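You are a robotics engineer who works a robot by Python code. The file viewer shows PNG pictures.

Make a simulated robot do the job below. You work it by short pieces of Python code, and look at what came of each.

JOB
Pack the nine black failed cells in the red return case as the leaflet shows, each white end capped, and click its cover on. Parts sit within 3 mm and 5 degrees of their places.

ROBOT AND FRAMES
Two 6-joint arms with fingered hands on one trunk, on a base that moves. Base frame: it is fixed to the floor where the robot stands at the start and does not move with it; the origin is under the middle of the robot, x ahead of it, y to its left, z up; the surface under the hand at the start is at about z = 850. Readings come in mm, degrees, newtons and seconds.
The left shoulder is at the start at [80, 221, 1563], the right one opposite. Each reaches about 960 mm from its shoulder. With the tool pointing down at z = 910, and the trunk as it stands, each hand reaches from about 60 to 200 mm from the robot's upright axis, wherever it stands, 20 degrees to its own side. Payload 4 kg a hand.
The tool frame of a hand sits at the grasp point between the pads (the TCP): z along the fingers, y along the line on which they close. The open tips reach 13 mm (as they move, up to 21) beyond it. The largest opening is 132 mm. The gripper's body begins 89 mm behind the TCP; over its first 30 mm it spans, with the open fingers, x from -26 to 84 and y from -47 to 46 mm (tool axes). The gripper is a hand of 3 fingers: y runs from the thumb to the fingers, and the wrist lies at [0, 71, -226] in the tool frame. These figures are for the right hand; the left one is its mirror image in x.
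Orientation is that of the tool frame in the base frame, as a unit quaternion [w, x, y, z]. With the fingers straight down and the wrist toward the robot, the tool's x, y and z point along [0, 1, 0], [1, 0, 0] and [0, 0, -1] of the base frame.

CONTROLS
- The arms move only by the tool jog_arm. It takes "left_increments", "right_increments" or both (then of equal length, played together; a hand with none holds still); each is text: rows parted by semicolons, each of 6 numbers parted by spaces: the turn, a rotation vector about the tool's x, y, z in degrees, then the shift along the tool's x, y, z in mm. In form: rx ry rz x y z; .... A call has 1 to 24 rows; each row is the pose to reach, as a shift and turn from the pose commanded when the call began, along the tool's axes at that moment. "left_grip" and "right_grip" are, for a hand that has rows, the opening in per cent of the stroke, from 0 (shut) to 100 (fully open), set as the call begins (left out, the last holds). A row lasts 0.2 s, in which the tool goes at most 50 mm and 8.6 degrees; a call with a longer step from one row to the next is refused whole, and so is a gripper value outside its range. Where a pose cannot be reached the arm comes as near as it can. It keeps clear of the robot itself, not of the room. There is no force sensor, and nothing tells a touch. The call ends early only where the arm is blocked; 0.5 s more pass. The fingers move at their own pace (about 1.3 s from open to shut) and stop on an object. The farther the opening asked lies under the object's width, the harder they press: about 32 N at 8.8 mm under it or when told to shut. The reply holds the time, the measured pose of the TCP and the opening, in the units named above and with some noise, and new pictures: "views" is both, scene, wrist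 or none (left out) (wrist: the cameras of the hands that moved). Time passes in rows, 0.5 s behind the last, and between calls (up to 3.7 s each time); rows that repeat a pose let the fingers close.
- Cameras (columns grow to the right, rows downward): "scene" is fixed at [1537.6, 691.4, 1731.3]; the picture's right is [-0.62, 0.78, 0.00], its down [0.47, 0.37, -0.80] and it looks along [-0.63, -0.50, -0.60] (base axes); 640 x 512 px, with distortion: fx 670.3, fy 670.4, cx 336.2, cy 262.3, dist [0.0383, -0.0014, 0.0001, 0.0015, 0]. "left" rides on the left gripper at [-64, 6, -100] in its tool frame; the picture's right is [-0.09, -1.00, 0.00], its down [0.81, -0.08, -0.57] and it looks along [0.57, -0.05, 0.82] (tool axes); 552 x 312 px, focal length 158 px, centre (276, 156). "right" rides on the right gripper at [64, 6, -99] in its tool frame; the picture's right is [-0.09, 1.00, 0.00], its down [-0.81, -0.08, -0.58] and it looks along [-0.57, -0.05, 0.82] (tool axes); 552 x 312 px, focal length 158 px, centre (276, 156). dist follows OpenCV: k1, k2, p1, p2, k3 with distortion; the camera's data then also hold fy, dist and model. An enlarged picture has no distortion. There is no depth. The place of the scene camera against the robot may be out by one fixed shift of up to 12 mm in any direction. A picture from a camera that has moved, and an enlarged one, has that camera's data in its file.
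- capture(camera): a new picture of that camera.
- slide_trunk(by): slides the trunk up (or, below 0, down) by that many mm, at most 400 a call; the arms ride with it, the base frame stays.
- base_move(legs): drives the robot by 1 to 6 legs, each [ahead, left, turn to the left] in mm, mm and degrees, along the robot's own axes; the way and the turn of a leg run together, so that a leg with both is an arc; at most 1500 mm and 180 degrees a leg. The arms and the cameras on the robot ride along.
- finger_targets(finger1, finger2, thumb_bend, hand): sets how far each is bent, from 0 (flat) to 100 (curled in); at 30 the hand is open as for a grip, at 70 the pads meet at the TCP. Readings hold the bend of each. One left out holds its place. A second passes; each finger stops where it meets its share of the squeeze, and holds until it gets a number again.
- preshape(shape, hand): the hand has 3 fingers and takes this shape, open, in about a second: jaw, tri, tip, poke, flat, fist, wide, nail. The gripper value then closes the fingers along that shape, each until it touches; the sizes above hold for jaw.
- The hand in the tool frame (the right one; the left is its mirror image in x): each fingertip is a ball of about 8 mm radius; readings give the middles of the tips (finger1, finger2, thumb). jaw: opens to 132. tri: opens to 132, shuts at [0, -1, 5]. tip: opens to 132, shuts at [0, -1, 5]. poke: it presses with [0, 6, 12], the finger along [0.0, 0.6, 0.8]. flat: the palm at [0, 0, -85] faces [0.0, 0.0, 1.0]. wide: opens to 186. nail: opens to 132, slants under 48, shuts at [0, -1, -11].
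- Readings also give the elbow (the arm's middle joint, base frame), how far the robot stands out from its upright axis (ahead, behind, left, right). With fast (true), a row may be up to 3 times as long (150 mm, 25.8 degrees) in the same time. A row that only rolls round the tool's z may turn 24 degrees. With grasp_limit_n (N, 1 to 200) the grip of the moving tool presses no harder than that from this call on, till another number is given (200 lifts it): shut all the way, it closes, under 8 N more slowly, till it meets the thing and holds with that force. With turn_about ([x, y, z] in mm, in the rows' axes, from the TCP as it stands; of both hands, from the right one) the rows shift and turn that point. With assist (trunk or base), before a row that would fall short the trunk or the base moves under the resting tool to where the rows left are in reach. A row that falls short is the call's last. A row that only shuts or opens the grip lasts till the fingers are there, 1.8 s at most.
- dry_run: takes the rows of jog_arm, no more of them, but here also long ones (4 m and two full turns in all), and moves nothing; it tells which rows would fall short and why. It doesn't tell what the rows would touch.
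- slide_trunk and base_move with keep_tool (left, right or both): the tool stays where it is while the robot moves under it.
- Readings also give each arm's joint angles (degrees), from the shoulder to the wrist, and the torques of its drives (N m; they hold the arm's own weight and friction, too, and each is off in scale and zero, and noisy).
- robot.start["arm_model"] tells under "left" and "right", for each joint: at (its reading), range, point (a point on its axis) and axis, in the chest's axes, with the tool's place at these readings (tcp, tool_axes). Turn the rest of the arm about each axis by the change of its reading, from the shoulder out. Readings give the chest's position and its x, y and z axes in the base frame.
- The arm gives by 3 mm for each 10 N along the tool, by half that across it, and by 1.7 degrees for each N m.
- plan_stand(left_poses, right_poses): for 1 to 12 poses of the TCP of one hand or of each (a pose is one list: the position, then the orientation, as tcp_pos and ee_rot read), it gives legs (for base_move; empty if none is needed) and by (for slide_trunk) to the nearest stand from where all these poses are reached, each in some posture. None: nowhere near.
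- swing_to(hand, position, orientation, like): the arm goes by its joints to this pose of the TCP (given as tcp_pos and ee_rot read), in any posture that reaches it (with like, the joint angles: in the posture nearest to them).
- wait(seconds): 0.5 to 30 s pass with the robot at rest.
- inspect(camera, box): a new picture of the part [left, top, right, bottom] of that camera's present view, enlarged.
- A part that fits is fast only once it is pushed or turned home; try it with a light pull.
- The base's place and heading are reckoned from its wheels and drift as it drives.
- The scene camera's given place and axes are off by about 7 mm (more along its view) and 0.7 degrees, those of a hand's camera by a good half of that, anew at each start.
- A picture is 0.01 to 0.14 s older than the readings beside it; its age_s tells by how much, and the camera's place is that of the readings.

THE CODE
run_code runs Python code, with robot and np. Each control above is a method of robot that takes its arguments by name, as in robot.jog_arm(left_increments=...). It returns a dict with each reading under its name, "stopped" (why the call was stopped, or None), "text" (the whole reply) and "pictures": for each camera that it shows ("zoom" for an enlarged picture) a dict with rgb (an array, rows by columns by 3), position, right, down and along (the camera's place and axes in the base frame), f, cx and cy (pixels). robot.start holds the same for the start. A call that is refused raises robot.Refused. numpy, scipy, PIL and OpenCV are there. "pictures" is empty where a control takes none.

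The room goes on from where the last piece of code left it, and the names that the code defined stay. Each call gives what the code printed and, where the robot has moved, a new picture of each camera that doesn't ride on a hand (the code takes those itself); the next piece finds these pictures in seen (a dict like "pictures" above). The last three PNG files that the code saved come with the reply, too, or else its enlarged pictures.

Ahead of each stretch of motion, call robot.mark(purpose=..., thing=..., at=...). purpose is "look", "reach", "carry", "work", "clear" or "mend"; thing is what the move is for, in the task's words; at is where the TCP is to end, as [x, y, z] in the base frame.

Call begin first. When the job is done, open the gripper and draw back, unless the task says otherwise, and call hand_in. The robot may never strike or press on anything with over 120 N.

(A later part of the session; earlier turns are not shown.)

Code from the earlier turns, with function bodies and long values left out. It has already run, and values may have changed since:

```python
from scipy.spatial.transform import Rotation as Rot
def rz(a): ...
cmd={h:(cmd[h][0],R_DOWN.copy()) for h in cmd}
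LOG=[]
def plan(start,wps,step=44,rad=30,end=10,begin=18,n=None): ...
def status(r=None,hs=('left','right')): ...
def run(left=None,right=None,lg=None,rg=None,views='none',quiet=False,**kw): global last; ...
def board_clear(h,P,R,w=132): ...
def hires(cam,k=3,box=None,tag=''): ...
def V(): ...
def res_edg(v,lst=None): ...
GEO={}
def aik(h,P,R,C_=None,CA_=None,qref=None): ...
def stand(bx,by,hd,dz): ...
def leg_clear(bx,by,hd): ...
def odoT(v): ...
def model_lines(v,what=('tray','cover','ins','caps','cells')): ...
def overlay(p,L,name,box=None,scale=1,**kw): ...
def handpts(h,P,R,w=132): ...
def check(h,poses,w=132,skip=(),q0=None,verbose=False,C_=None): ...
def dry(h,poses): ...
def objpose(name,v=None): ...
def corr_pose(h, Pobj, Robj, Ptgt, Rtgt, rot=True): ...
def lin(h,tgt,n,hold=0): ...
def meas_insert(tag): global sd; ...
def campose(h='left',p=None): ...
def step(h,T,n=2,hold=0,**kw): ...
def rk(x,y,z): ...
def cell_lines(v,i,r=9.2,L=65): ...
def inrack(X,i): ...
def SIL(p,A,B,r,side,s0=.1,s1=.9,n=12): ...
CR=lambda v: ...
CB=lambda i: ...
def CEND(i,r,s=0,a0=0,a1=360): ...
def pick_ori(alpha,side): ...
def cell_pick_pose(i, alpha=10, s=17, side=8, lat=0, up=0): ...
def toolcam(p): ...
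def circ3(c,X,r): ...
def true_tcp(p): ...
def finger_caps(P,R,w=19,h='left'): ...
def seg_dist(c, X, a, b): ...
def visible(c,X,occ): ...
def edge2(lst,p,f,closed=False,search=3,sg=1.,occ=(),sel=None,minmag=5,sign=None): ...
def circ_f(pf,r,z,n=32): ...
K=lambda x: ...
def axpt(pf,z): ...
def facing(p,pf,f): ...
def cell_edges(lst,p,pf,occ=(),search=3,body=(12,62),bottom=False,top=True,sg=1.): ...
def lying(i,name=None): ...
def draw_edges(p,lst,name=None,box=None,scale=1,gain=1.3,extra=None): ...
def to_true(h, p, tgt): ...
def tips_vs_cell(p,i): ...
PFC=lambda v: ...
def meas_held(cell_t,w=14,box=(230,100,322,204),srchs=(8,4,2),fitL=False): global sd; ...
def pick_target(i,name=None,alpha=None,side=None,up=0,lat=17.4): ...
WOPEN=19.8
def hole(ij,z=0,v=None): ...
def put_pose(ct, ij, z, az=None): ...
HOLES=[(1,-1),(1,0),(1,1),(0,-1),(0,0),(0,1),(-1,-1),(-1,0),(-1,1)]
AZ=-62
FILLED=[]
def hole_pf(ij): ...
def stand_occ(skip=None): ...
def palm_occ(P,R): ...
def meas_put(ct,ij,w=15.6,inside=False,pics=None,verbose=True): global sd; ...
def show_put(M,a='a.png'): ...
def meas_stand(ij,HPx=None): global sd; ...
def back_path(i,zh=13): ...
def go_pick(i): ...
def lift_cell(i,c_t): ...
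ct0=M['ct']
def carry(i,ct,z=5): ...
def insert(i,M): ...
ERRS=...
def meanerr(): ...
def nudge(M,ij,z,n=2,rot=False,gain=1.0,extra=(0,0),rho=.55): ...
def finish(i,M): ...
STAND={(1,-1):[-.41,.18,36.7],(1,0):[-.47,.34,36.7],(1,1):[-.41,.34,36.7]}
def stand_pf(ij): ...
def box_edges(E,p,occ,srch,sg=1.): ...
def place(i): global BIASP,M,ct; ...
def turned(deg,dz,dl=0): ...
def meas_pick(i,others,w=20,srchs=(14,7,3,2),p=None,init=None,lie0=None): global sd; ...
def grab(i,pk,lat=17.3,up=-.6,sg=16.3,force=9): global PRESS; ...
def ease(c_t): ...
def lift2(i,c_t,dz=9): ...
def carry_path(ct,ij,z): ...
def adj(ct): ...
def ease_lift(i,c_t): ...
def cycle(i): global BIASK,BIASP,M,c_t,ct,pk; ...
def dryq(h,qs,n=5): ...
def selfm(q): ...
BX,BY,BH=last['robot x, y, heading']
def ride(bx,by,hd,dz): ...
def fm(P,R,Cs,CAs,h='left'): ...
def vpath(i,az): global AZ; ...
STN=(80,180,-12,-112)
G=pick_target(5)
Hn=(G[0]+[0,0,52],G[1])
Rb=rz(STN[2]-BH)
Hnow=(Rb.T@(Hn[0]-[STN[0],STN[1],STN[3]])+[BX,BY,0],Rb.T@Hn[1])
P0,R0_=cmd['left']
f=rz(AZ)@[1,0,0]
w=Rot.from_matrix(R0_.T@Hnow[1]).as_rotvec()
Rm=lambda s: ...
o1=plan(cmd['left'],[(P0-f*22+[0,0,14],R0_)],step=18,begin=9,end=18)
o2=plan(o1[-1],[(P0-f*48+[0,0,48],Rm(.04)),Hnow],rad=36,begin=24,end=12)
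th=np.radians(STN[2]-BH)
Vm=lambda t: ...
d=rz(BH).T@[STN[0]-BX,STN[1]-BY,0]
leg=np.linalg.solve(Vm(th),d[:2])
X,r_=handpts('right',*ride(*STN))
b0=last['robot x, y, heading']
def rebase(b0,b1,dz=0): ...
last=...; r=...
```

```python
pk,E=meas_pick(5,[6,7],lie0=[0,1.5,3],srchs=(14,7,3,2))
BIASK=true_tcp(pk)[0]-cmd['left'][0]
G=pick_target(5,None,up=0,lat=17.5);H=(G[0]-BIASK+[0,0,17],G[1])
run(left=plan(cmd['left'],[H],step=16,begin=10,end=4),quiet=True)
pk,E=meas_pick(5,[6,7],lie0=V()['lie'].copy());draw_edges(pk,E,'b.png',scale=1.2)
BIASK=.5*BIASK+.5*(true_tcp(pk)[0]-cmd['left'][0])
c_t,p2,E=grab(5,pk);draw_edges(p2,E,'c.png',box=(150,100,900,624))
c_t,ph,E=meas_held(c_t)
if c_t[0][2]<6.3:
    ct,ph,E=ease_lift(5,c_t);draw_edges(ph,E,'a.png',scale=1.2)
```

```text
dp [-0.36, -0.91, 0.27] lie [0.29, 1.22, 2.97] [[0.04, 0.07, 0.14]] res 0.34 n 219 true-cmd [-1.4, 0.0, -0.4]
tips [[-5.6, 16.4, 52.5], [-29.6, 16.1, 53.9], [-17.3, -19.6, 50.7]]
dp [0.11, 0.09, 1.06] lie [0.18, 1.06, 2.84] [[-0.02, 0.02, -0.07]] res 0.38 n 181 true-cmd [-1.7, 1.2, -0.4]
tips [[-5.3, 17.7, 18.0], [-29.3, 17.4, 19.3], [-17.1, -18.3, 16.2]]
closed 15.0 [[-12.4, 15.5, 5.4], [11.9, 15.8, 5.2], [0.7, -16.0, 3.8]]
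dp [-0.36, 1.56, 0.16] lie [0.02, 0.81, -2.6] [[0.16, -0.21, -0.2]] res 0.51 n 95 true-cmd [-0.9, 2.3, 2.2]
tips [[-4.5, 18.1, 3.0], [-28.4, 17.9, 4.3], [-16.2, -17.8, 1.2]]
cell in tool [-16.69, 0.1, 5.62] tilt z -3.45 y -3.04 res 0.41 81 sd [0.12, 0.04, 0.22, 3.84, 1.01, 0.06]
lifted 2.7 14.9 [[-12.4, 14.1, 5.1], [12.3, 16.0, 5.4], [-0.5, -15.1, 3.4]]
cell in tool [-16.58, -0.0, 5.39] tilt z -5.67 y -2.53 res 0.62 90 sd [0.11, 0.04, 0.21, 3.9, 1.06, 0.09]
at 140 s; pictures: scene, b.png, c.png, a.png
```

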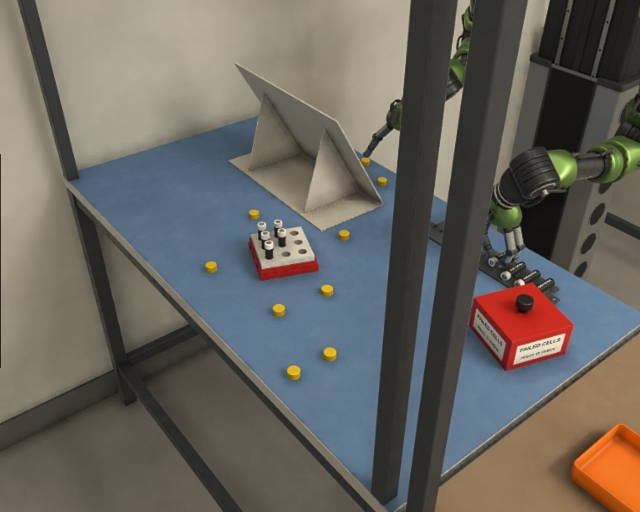

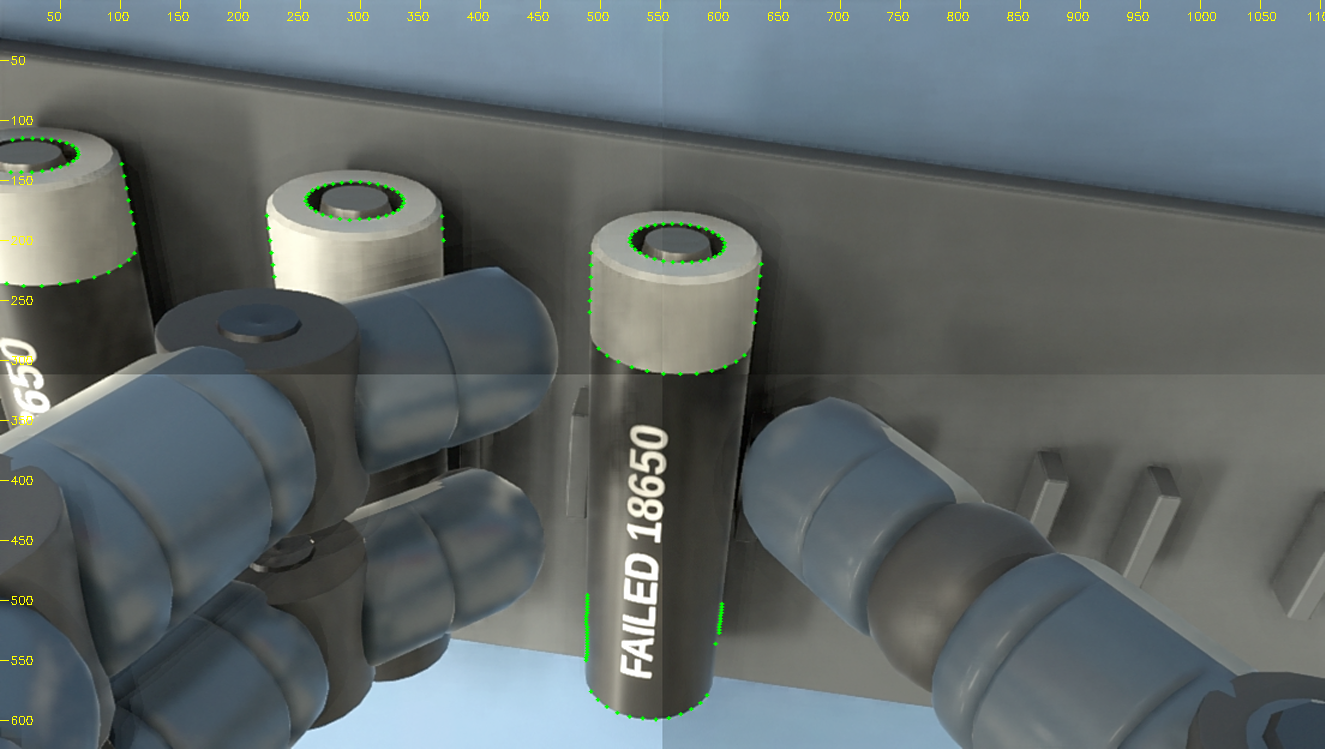

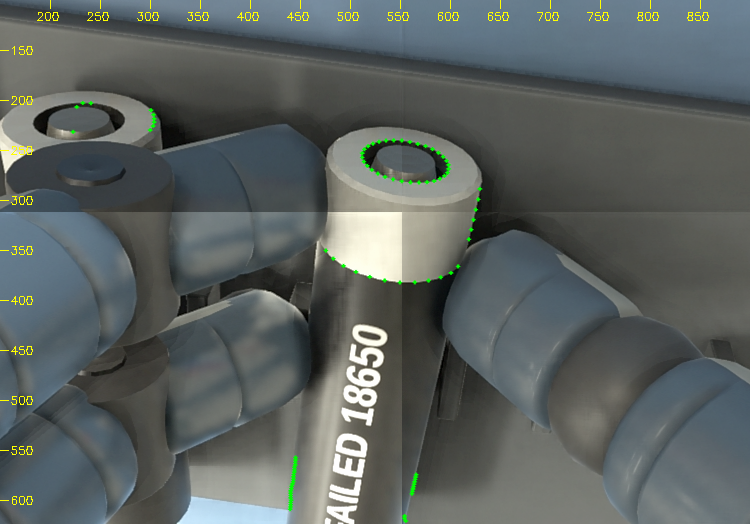

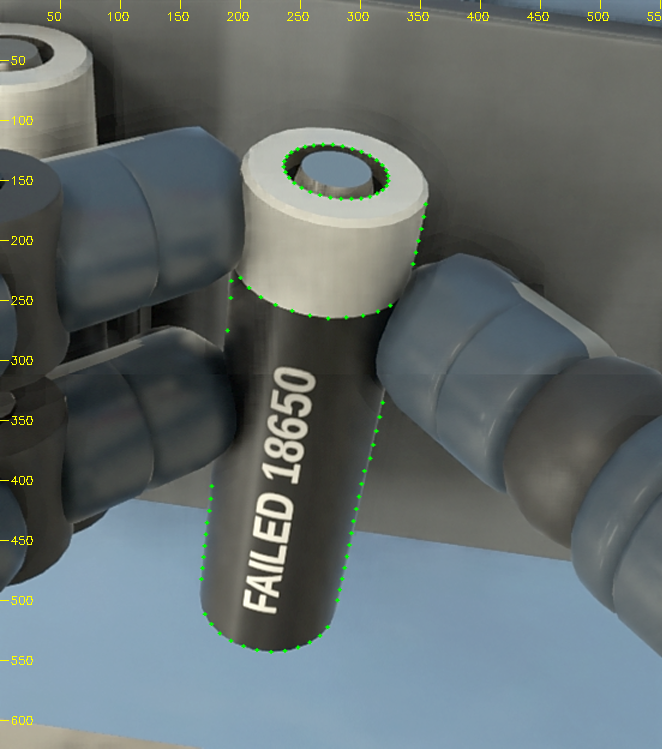

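```python
AZ=-57;ERRS[:]=[np.array([-.8,1.2,-.3])]
ct=adj(ct);BIASP=meanerr()+[0,0,-.5]
print([aik('left',*put_pose(ct,HOLES[5],-24,az))[0] for az in (-62,-57,-54)])
pth=carry_path(ct,HOLES[5],6);m,cl,q=check('left',pth,w=16,verbose=True)
ok=dry('left',pth+[(pth[-1][0]-[0,0,30],pth[-1][1])])
```

```text
[None, array([-17. ,  35.1,   0. ,  17.7, -78.4,  71.4, 146.9]), array([-18. ,  29.7,   0. ,  27.9, -77.6,  67.1, 151.2])]
0 [424.7 254.3 902.8] [  -5.2  -18.6    0.   123.    36.4 -100.9  103.2] 14
1 [436.5 244.5 932.9] [  -5.   -17.8    0.   127.2   38.4 -102.4  102.5] 13
2 [457.3 220.9 946.6] [ -6.1 -16.8   0.  127.8  40.8 -99.   98.6] 16
3 [478.4 196.4 956.1] [ -7.2 -15.8   0.  127.1  43.1 -94.9  93.7] 20
4 [499.4 171.8 965.5] [ -8.  -14.6   0.  125.8  45.8 -90.7  88.1] 21
5 [520.4 147.2 974.9] [ -8.8 -13.2   0.  123.7  48.8 -86.6  81.8] 23
6 [541.5 122.6 984.4] [ -9.4 -11.5   0.  120.9  52.3 -82.7  74.8] 26
7 [562.8  97.2 992.4] [-10.1  -9.3   0.  117.1  56.3 -78.8  67. ] 30
8 [584.9  68.5 995.3] [-11.2  -6.6   0.  111.5  60.8 -74.8  57.8] 36
9 [607.5  38.3 995.5] [-12.4  -3.1   0.  104.2  66.1 -71.1  47.3] 43
10 [630.1   8.  995.6] [-13.5   1.1   0.   95.7  72.1 -68.5  35.5] 46
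11 [652.6 -22.3 995.8] [-14.5   6.2   0.   85.7  78.7 -67.3  22.7] 48
12 [675.  -52.4 995.6] [-15.4  12.6   0.   73.5  85.5 -67.5   8.7] 48
13 [691.  -75.7 980.9] [-16.3  19.1   0.   59.   91.5 -68.3  -5. ] 47
14 [695.8 -84.6 961.4] [-16.8  23.    0.   48.8  94.5 -68.7 -12.8] 39
15 [697.2 -88.1 950. ] [-17.   25.2   0.   43.   96.1 -68.9 -16.9] 33
16 [697.2 -88.1 946.5] [-17.   25.7   0.   41.5  96.5 -69.  -17.9] 32
17 [697.2 -88.1 944. ] [-17.   26.1   0.   40.4  96.7 -69.1 -18.7] 30
rows 18 margins [14, 13, 16, 20, 21, 23, 26, 30, 36, 43, 46, 48, 48, 47, 39, 33, 32, 30] maxdq 15
clear {'table': (39, 0), 'rack': (15, 0), 'tray': (33, 17)}
every row is in reach
at 140 s; pictures: scene
```

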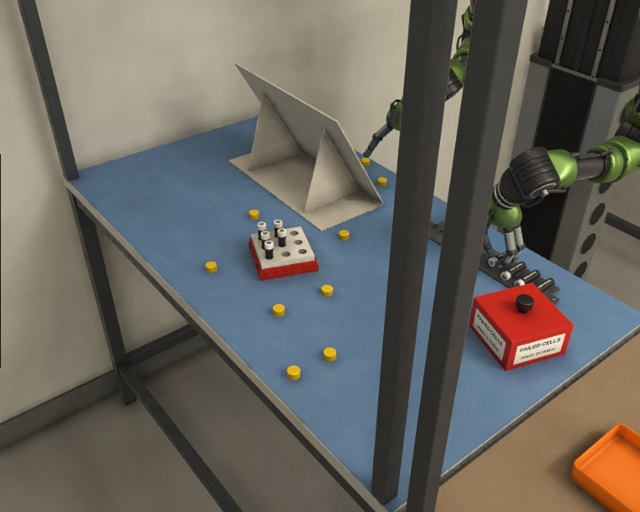

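```python
AZ=-55.5
M=carry(5,ct,6);ERRS[:]=[.5*ERRS[0]+.5*(M['tcp'][0]-cmd['left'][0])];show_put(M,'b.png')
def insert_and_finish(i):
    global M
    M,ok=insert(i,M)
    if ok:
        M=finish(i,M)
        if HOLES[i] in FILLED: STAND[HOLES[i]]=(objpose('cell')[0]-hole(HOLES[i])).tolist()
    show_put(M)
if np.std(res_edg(V(),M['E']))<.7: insert_and_finish(5)
```

```text
rows 17 margins [14, 13, 17, 20, 22, 24, 27, 32, 39, 47, 49, 50, 49, 41, 35, 33, 32] maxdq 15
clear {'table': (40, 0), 'rack': (16, 0), 'tray': (33, 16)}
every row is in reach
None 14.9
bottom vs hole (f,l,z) [-0.02, -1.57, 6.42] tilt [-0.57, -0.49] | in tool [-16.48, -0.31, 5.44] -6.21 -2.83 | res 0.47 n 396 box [680.39, -122.28, -34.63] true-cmd [-2.7, 0.4, -0.7]
bottom vs hole (f,l,z) [-0.09, 0.14, 1.47] tilt [-0.46, -0.55] | in tool [-16.44, -0.31, 5.52] -6.18 -2.79 | res 0.46 n 367 box [680.41, -122.4, -34.67] true-cmd [-2.4, 0.5, -0.5]
   asked [-0.03, 1.37, -5.06] got [-0.07, 1.71, -4.95] None w 14.9
bottom vs hole (f,l,z) [0.86, -0.1, -2.23] tilt [-0.85, -0.67] | in tool [-16.47, -0.27, 5.5] -6.59 -2.97 | res 0.49 n 335 box [680.17, -122.37, -34.51] true-cmd [-2.8, 0.2, 0.2]
   asked [0.24, -0.19, -4.45] got [0.94, -0.24, -3.7] None w 14.7
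bottom vs hole (f,l,z) [-0.45, 0.26, -23.14] tilt [-1.36, -0.94] | in tool [-16.57, -0.3, 5.06] -7.03 -3.37 | res 0.37 n 387 box [680.46, -122.27, -34.58] true-cmd [-2.5, 1.0, -0.0]
top vs hole [0.39, -0.01, 36.77] tilt [0.3, -0.23] box [680.37, -122.28, -34.6] res 0.45
at 149 s; pictures: scene, b.png, a.png
```

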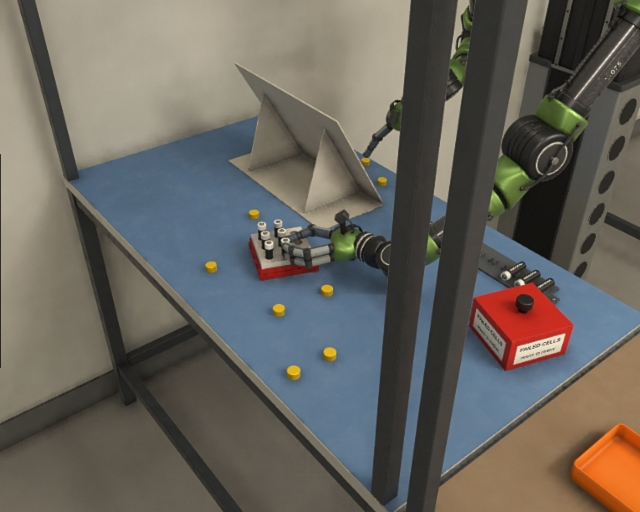

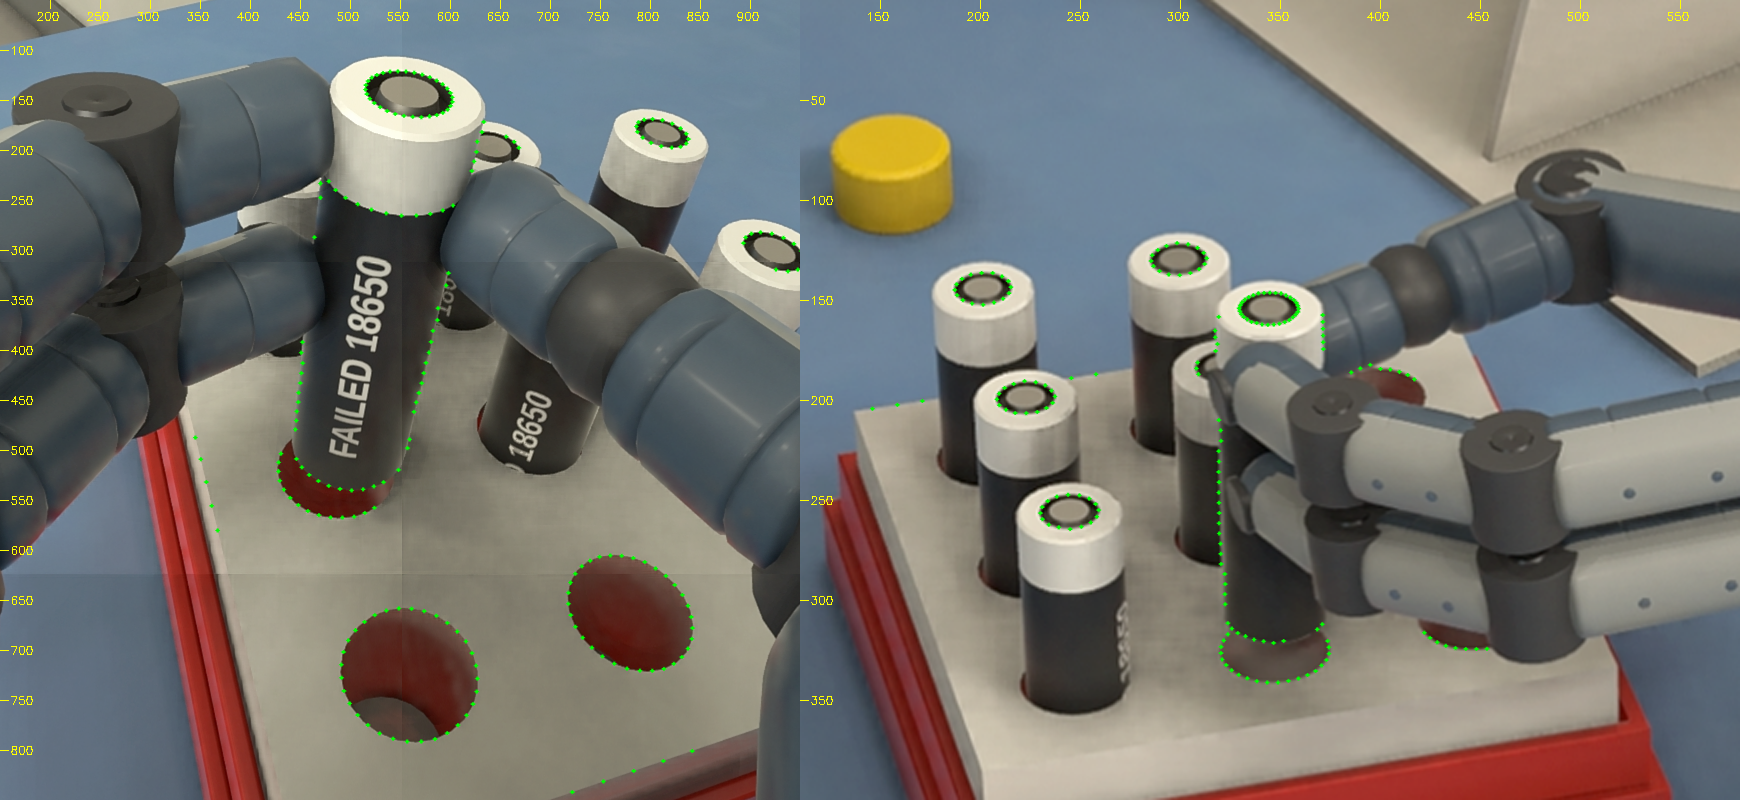

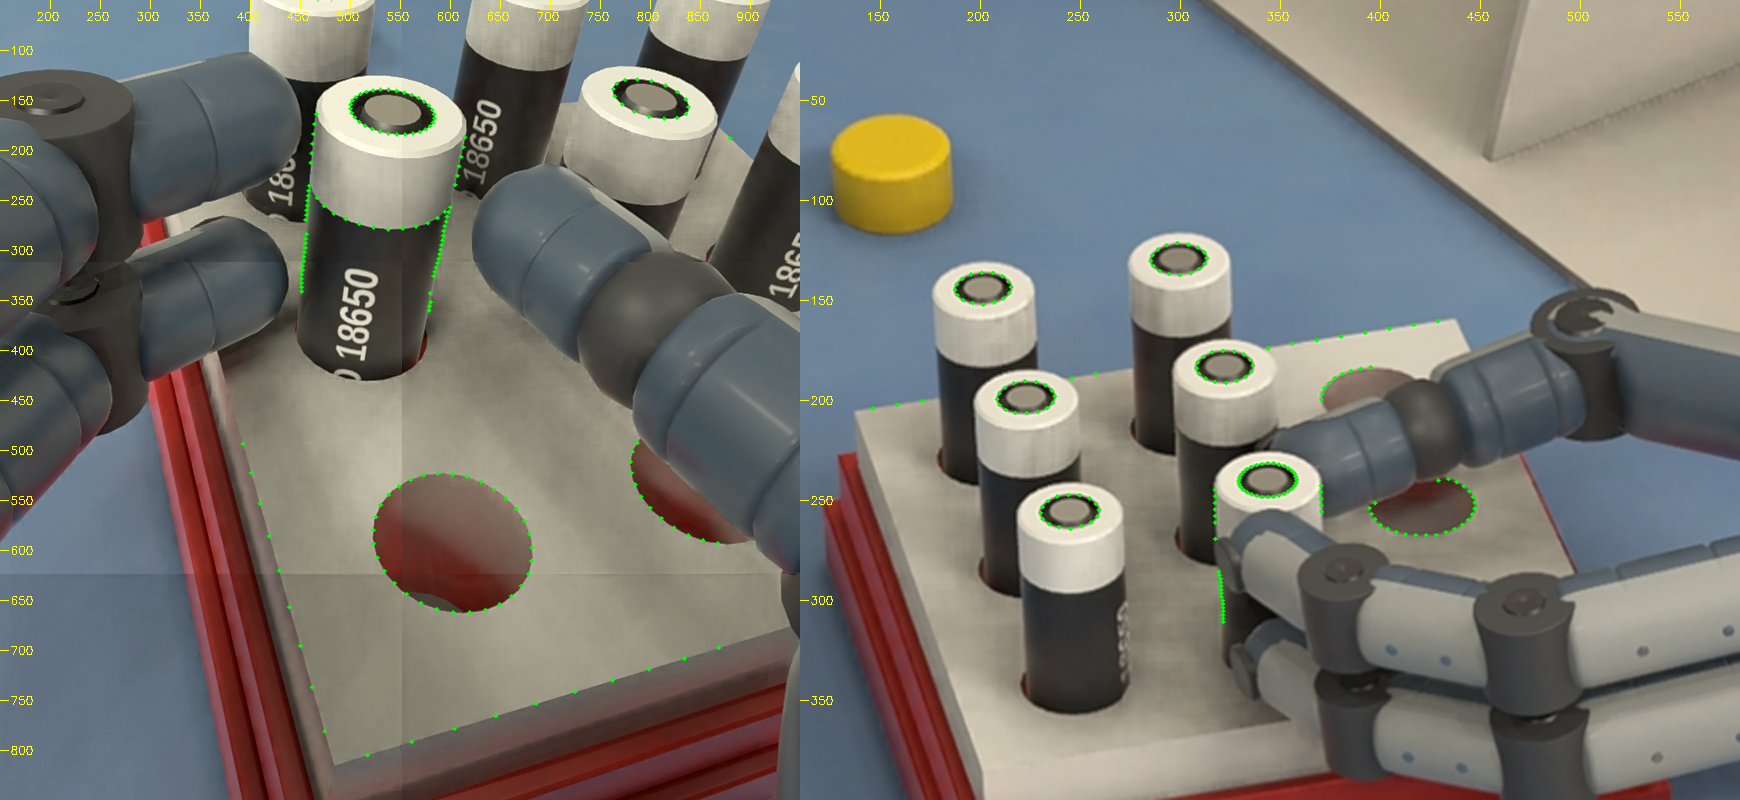

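```python
import inspect as _i
status()
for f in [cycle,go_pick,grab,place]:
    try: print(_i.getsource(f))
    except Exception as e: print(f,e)
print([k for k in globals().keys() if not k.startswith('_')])
```

```text
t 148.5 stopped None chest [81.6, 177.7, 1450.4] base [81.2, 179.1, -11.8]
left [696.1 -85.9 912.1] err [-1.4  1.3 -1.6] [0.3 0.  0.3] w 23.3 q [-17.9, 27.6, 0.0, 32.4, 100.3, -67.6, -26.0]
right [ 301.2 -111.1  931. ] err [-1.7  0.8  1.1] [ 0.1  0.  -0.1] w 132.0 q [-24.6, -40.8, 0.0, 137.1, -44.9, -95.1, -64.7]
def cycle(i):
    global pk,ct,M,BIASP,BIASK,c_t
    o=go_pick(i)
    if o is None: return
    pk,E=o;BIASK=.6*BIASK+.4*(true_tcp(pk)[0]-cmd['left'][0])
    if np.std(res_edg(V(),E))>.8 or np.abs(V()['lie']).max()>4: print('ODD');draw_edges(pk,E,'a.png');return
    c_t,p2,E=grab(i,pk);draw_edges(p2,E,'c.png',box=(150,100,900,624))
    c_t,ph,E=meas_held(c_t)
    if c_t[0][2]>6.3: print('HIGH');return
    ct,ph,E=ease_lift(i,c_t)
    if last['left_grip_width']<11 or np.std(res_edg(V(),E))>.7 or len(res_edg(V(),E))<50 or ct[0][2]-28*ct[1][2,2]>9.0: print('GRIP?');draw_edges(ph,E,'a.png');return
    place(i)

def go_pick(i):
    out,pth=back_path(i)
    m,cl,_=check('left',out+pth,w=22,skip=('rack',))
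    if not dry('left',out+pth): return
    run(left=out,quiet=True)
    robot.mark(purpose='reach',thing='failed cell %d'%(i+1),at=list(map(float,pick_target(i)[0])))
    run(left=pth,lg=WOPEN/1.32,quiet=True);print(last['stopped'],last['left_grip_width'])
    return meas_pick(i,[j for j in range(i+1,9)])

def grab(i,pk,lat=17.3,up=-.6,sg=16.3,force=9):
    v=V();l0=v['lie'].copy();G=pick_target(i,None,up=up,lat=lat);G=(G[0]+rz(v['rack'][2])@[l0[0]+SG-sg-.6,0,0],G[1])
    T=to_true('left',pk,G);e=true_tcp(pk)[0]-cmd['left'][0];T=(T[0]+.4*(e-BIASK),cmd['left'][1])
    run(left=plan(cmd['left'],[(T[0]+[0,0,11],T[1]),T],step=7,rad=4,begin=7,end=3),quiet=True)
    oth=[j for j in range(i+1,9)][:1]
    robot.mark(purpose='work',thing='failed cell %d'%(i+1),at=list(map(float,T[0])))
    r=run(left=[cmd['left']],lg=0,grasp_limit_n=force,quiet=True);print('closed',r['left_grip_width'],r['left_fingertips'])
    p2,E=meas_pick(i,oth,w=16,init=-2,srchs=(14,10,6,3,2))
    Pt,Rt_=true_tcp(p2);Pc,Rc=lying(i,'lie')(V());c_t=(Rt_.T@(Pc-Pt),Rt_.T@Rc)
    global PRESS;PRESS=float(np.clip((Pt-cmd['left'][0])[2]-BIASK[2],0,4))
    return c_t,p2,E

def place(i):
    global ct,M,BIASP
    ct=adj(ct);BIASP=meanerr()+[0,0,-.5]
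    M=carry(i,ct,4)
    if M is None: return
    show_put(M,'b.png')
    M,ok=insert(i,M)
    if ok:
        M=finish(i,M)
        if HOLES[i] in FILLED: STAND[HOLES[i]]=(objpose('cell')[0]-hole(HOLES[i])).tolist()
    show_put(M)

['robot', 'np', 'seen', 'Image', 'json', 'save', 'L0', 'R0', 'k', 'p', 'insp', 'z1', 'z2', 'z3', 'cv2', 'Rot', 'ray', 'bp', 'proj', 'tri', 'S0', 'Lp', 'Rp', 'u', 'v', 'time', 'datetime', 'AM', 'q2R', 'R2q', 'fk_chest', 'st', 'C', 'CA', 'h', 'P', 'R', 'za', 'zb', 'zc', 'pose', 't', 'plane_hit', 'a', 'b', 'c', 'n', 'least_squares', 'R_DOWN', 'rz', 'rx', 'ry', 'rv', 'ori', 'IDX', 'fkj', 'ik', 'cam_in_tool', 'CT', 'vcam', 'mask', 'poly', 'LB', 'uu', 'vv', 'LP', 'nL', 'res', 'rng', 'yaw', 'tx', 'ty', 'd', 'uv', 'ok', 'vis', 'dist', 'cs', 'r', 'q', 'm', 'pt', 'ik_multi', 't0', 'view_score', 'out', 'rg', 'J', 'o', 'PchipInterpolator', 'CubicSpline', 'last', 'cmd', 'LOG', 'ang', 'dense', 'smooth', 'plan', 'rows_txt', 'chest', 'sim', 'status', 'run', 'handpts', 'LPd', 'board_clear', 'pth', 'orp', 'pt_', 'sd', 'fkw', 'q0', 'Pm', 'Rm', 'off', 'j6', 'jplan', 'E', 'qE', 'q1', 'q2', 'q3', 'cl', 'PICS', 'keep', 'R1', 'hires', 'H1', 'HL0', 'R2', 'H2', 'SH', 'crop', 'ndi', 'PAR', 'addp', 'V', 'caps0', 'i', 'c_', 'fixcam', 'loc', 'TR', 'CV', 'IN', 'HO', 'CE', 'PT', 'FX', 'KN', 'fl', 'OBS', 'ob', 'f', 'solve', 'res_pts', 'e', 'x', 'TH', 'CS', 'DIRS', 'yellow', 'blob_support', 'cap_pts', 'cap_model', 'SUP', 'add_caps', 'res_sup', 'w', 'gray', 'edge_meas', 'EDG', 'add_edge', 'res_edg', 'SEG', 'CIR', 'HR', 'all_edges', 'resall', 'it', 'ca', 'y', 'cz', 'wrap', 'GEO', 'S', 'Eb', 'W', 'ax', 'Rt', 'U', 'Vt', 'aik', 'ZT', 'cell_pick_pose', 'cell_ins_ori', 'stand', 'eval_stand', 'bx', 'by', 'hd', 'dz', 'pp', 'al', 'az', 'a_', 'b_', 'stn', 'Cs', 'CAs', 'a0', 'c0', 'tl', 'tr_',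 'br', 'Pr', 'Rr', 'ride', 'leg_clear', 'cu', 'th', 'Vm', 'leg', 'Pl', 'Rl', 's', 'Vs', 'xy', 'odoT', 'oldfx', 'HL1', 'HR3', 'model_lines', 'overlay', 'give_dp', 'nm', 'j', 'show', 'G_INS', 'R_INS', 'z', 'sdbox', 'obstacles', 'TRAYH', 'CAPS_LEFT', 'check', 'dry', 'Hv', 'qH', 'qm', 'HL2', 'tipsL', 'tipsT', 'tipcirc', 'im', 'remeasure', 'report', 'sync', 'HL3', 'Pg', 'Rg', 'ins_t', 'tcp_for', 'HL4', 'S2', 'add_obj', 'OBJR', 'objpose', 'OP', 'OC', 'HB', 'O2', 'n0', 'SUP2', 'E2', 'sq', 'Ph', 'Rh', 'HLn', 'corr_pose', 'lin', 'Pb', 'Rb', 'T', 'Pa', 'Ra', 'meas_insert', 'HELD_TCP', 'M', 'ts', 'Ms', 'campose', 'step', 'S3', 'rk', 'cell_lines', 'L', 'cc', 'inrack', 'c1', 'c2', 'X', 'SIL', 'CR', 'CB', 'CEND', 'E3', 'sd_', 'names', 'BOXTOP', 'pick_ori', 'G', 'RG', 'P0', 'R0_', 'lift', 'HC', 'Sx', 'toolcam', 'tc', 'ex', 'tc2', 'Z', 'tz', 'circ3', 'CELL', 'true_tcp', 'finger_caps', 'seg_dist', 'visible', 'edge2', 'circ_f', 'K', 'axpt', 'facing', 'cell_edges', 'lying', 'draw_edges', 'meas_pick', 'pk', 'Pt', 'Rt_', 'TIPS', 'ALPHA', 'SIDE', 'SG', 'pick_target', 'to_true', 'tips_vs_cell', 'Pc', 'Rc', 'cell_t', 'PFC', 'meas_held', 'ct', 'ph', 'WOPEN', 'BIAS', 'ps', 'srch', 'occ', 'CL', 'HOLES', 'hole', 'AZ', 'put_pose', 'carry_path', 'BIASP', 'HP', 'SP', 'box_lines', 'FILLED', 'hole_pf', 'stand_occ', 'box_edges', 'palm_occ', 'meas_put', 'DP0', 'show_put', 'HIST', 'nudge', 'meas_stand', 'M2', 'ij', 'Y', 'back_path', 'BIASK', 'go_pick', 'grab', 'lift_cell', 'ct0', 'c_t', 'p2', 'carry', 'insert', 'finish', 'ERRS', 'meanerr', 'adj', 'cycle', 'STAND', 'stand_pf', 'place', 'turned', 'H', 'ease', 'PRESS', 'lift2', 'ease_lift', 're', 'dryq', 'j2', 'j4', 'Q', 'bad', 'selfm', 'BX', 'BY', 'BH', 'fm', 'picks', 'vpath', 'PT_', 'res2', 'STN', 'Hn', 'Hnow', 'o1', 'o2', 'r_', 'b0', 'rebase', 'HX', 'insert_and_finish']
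at 149 s; pictures: none, as the robot has not moved
```

```python
AZ=-58
cycle(6)
```

```text
rows 19 margins [26, 35, 48, 48, 47, 45, 41, 36, 31, 27, 22, 18, 13, 9, 7, 9, 10, 11, 11] maxdq 17
clear {'table': (22, 18), 'cover': (58, 18), 'tray': (9, 0), 'cap5': (44, 0)}
every row is in reach
None 21.2
dp [-0.05, -0.54, 0.19] lie [0.03, 0.42, 1.39] [[-0.03, -0.07, -0.12]] res 0.39 n 182 true-cmd [-1.3, 0.5, 1.1]
tips [[-4.3, 17.2, 19.4], [-28.2, 17.2, 20.8], [-16.3, -18.6, 17.6]]
closed 15.9 [[-12.0, 15.4, 4.8], [12.1, 16.2, 4.8], [0.1, -15.2, 3.5]]
dp [-0.18, 0.34, -1.14] lie [0.04, -0.48, -2.07] [[0.07, -0.04, -1.09]] res 0.70 n 101 true-cmd [-0.9, 0.8, 3.4]
tips [[-4.5, 18.1, 3.0], [-28.5, 18.1, 4.3], [-16.5, -17.7, 1.3]]
cell in tool [-16.94, 0.12, 5.5] tilt z -3.28 y -2.03 res 0.22 80 sd [0.11, 0.04, 0.2, 3.87, 1.01, 0.06]
lifted 3.2 15.6 [[-12.0, 15.4, 4.8], [12.1, 15.3, 4.9], [0.1, -15.2, 3.5]]
cell in tool [-16.8, 0.17, 5.52] tilt z -4.12 y -2.39 res 0.44 82 sd [0.11, 0.04, 0.2, 3.87, 1.03, 0.05]
rows 18 margins [10, 8, 13, 18, 19, 21, 23, 27, 32, 39, 47, 54, 54, 54, 47, 43, 41, 40] maxdq 14
clear {'table': (39, 0), 'rack': (15, 0), 'tray': (30, 17)}
every row is in reach
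None 16.1
bottom vs hole (f,l,z) [-1.86, 1.12, 5.49] tilt [-0.61, -0.48] | in tool [-16.73, -0.17, 5.44] -4.87 -3.13 | res 0.38 n 389 box [680.36, -122.26, -34.62] true-cmd [-2.8, 3.0, 0.1]
bottom vs hole (f,l,z) [-0.14, -0.97, 1.28] tilt [-0.59, -0.45] | in tool [-16.77, -0.17, 5.36] -4.93 -3.07 | res 0.39 n 392 box [680.34, -122.25, -34.62] true-cmd [-3.5, 1.8, -0.3]
   asked [1.16, -0.86, -3.88] got [1.72, -2.09, -4.21] None w 16.1
bottom vs hole (f,l,z) [0.65, 0.62, 0.24] tilt [-0.7, -0.43] | in tool [-16.8, -0.16, 5.3] -4.97 -3.09 | res 0.31 n 367 box [680.3, -122.27, -34.65] true-cmd [-2.3, 1.5, -0.9]
   asked [-0.17, 0.77, -0.45] got [0.79, 1.59, -1.04] None w 16.1
bottom vs hole (f,l,z) [-0.77, 0.01, 0.05] tilt [0.19, -0.65] | in tool [-16.86, -0.16, 5.15] -4.04 -3.28 | res 0.39 n 366 box [680.42, -122.34, -34.51] true-cmd [-2.3, 0.8, -1.5]
   asked [-0.58, -0.51, 0.37] got [-1.42, -0.62, -0.19] None w 16.1
bottom vs hole (f,l,z) [1.19, 0.98, 0.64] tilt [-0.52, -0.5] | in tool [-16.84, -0.16, 5.22] -4.76 -3.13 | res 0.32 n 358 box [680.31, -122.28, -34.64] true-cmd [-1.4, 1.6, -1.3]
   asked [1.02, -0.04, 0.38] got [1.96, 0.97, 0.59] None w 16.1
not centred
at 166 s; pictures: scene, c.png, b.png, a.png
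```

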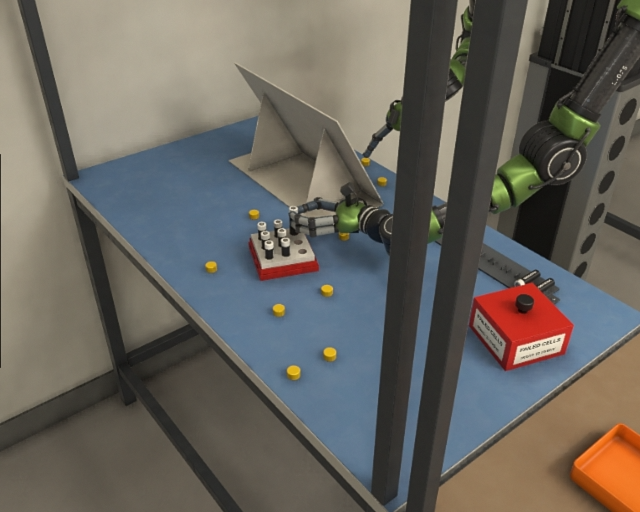

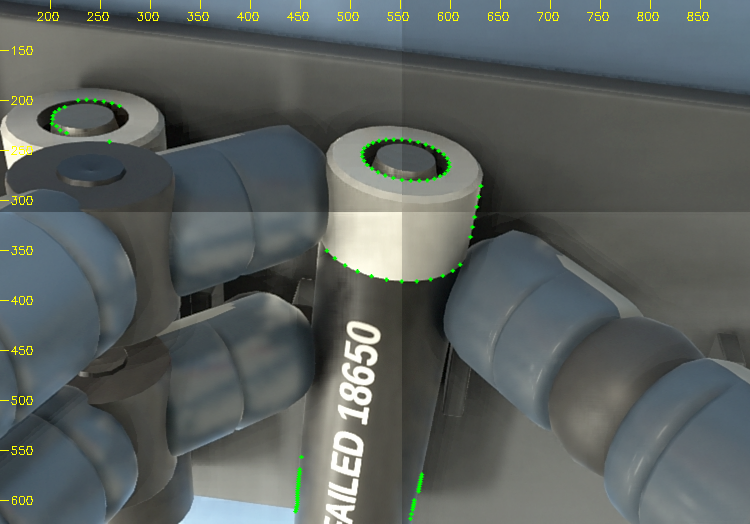

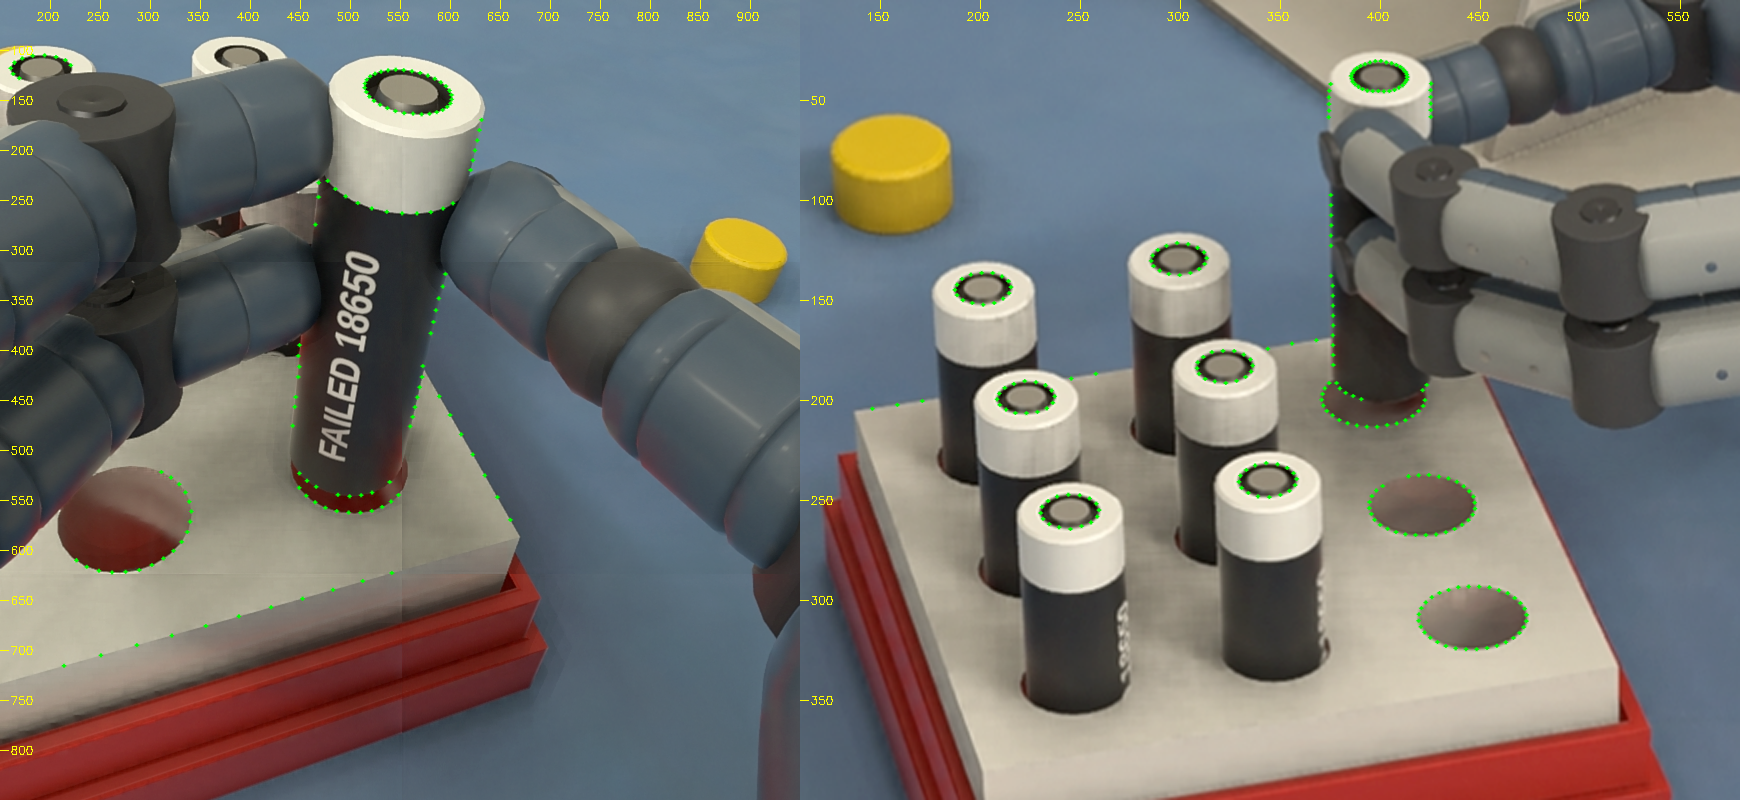

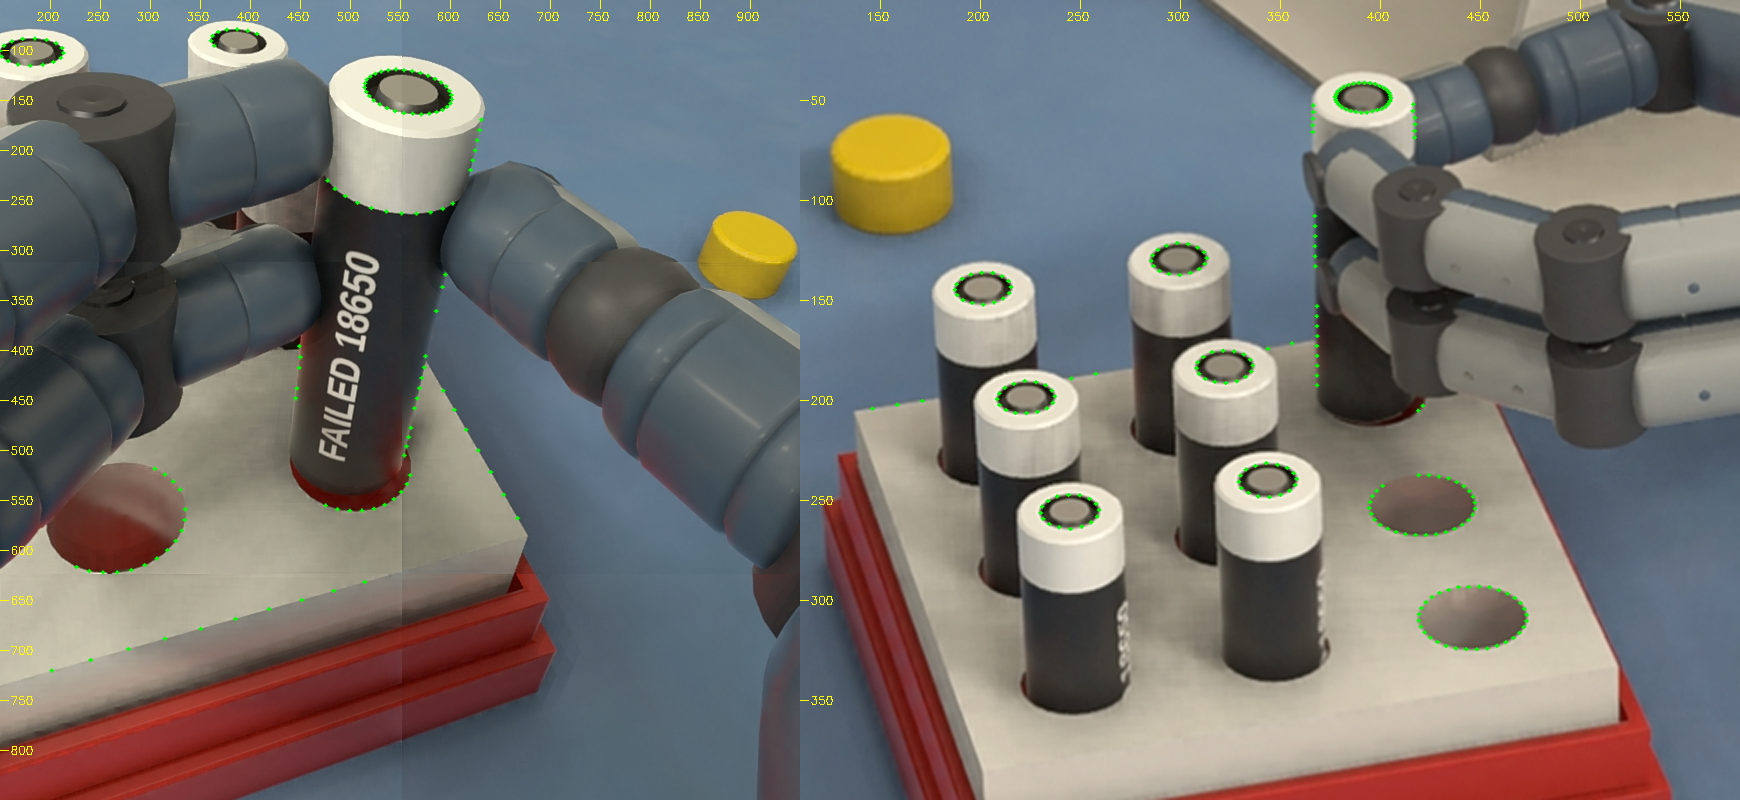

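```python
ERRS[:]=ERRS[-4:]
i=6;ij=HOLES[i];cs=M['ct'][0].copy()
M=nudge(M,ij,-3,n=3,rho=.15,extra=(.1,0))
if M['off'][2]>-1.5 or np.linalg.norm(M['ct'][0]-cs)>1.0: print('CAUGHT')
else:
    M=finish(i,M)
    if ij in FILLED: STAND[ij]=(objpose('cell')[0]-hole(ij)).tolist()
show_put(M)
```

```text
bottom vs hole (f,l,z) [0.63, 0.01, -2.57] tilt [-0.55, -0.35] | in tool [-16.78, -0.16, 5.4] -4.92 -2.95 | res 0.37 n 357 box [680.31, -122.25, -34.65] true-cmd [-1.9, 1.5, -0.4]
   asked [-0.64, -0.34, -3.97] got [-0.56, -0.97, -3.21] None w 16.1
bottom vs hole (f,l,z) [-0.43, 0.54, -23.56] tilt [-0.37, -0.64] | in tool [-16.84, -0.17, 5.2] -4.65 -3.28 | res 0.23 n 317 box [680.4, -122.22, -34.61] true-cmd [-1.9, 1.7, -1.1]
top vs hole [-0.09, 0.46, 36.86] tilt [0.12, -0.14] box [680.39, -122.24, -34.58] res 0.34
at 169 s; pictures: scene, a.png
```

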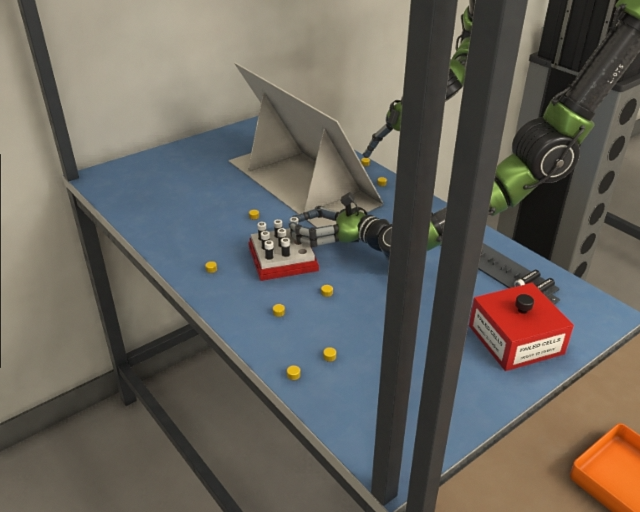

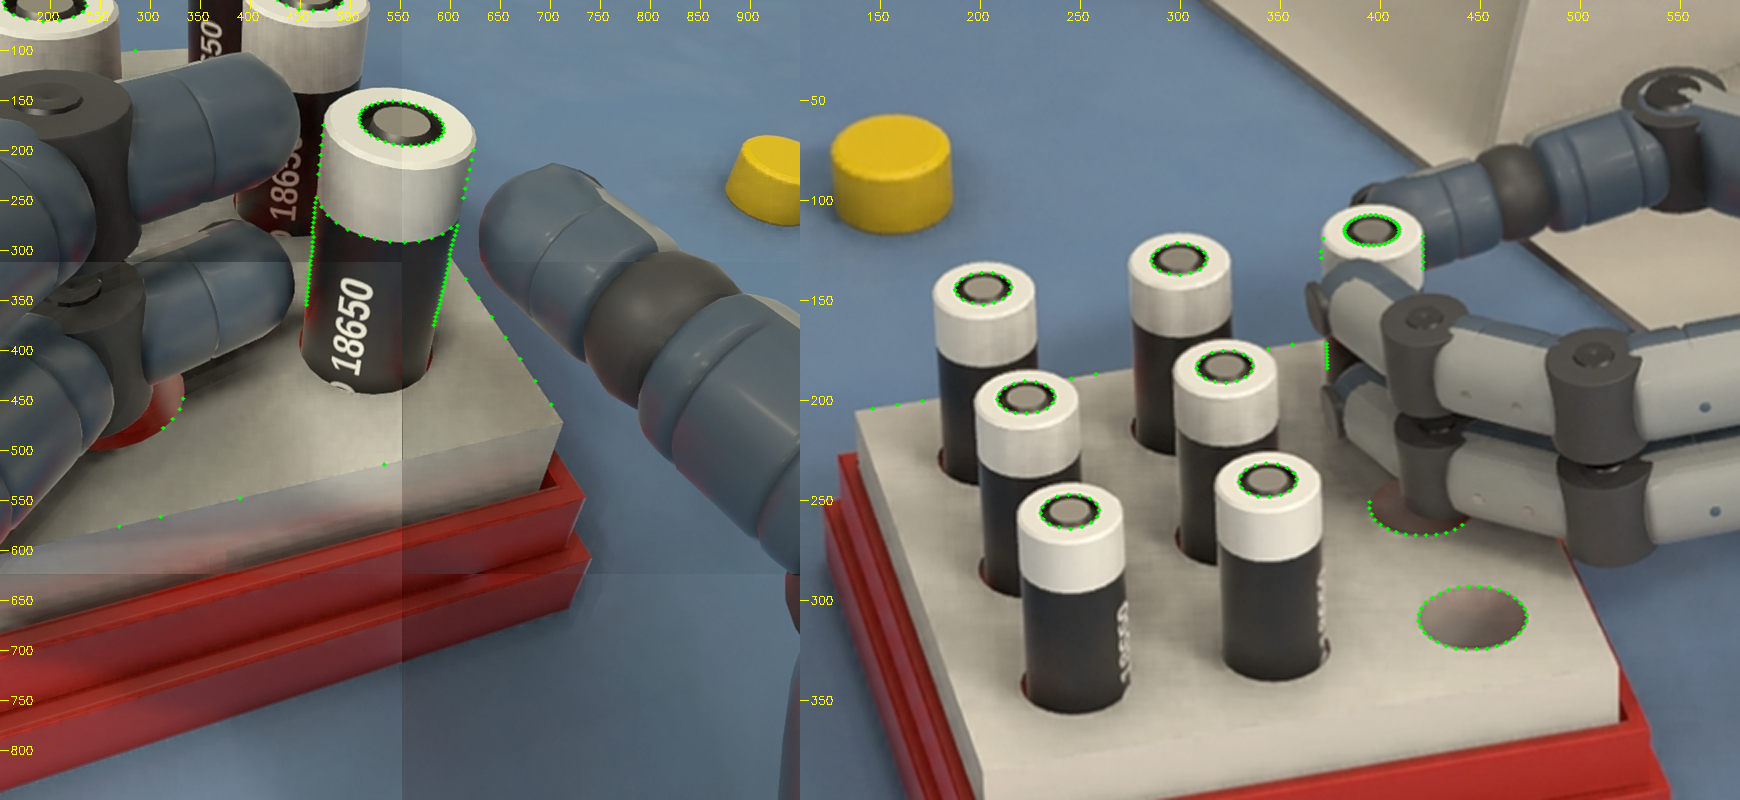

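```python
def insert(i,M):
    ij=HOLES[i];ct_start=M['ct'][0].copy()
    for k in range(3):
        e=np.hypot(*M['off'][:2]);tl=np.hypot(*M['tilt'])
        if ((e<.7 and M['off'][2]<4.8) or (k>0 and e<1.7)) and tl<1.5: break
        M=nudge(M,ij,1.7,rot=tl>=1.3,rho=.45 if k==0 else .3)
    else: print('not centred');return M,False
    M=nudge(M,ij,-3,n=3,rho=.25,extra=(.1,0))
    if M['off'][2]>-1.5 or np.linalg.norm(M['ct'][0]-ct_start)>1.0: print('CAUGHT');return M,False
    return M,True
out,pth=back_path(7);check('left',out+pth,w=22,skip=('rack',),verbose=True)
```

```text
0 [ 622.3 -118.7  920.5] [-24.5  18.9   0.   46.3 101.5 -63.9 -22.7] 36
1 [ 616.  -108.6  928. ] [-24.   15.6   0.   52.7  99.7 -63.9 -19.3] 43
2 [605.7 -89.7 950.9] [-23.3   8.8   0.   68.2  93.7 -61.8  -6.1] 53
3 [593.  -52.3 963. ] [-21.2   1.6   0.   83.   85.5 -61.2  10.1] 54
4 [582.3 -12.7 964.2] [-18.4  -3.8   0.   93.1  78.2 -62.7  23.6] 52
5 [571.6  27.  965.4] [-15.2  -8.    0.  101.6  71.6 -66.   35.7] 45
6 [560.9  66.7 966.6] [-11.6 -11.2   0.  108.7  66.  -70.7  46.3] 38
7 [550.2 106.4 967.8] [ -7.6 -13.6   0.  114.6  61.4 -76.6  55.5] 32
8 [538.4 143.9 967.5] [ -3.8 -15.1   0.  119.3  57.6 -82.8  63.4] 28
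9 [523.8 176.2 963.3] [ -0.9 -16.2   0.  122.6  54.1 -88.3  70.3] 24
10 [508.3 206.6 957.7] [  1.6 -16.9   0.  125.   50.8 -93.7  76.4] 21
11 [492.8 237.1 952.2] [  4.1 -17.2   0.  126.6  47.9 -99.2  81.6] 16
12 [477.3 267.5 946.6] [   6.8  -17.2    0.   127.4   45.  -104.7   86.1] 10
13 [461.8 297.9 941.1] [   9.5  -16.9    0.   127.5   42.1 -110.1   89.7] 5
14 [448.  320.4 927.1] [  11.2  -17.     0.   125.8   39.  -112.7   91.3] 2
15 [440.4 326.  905.8] [  11.   -17.6    0.   122.8   36.9 -111.1   90.9] 4
16 [437.4 326.  893. ] [  10.6  -18.     0.   121.    36.1 -109.5   90.4] 6
17 [437.4 326.  889. ] [  10.6  -18.1    0.   120.4   36.  -108.9   90. ] 6
18 [437.4 326.  886. ] [  10.6  -18.2    0.   119.9   35.9 -108.5   89.7] 7
rows 19 margins [36, 43, 53, 54, 52, 45, 38, 32, 28, 24, 21, 16, 10, 5, 2, 4, 6, 6, 7] maxdq 16
clear {'table': (22, 18), 'cover': (34, 18), 'tray': (8, 0), 'cap1': (41, 0)}
at 169 s; pictures: none, as the robot has not moved
```

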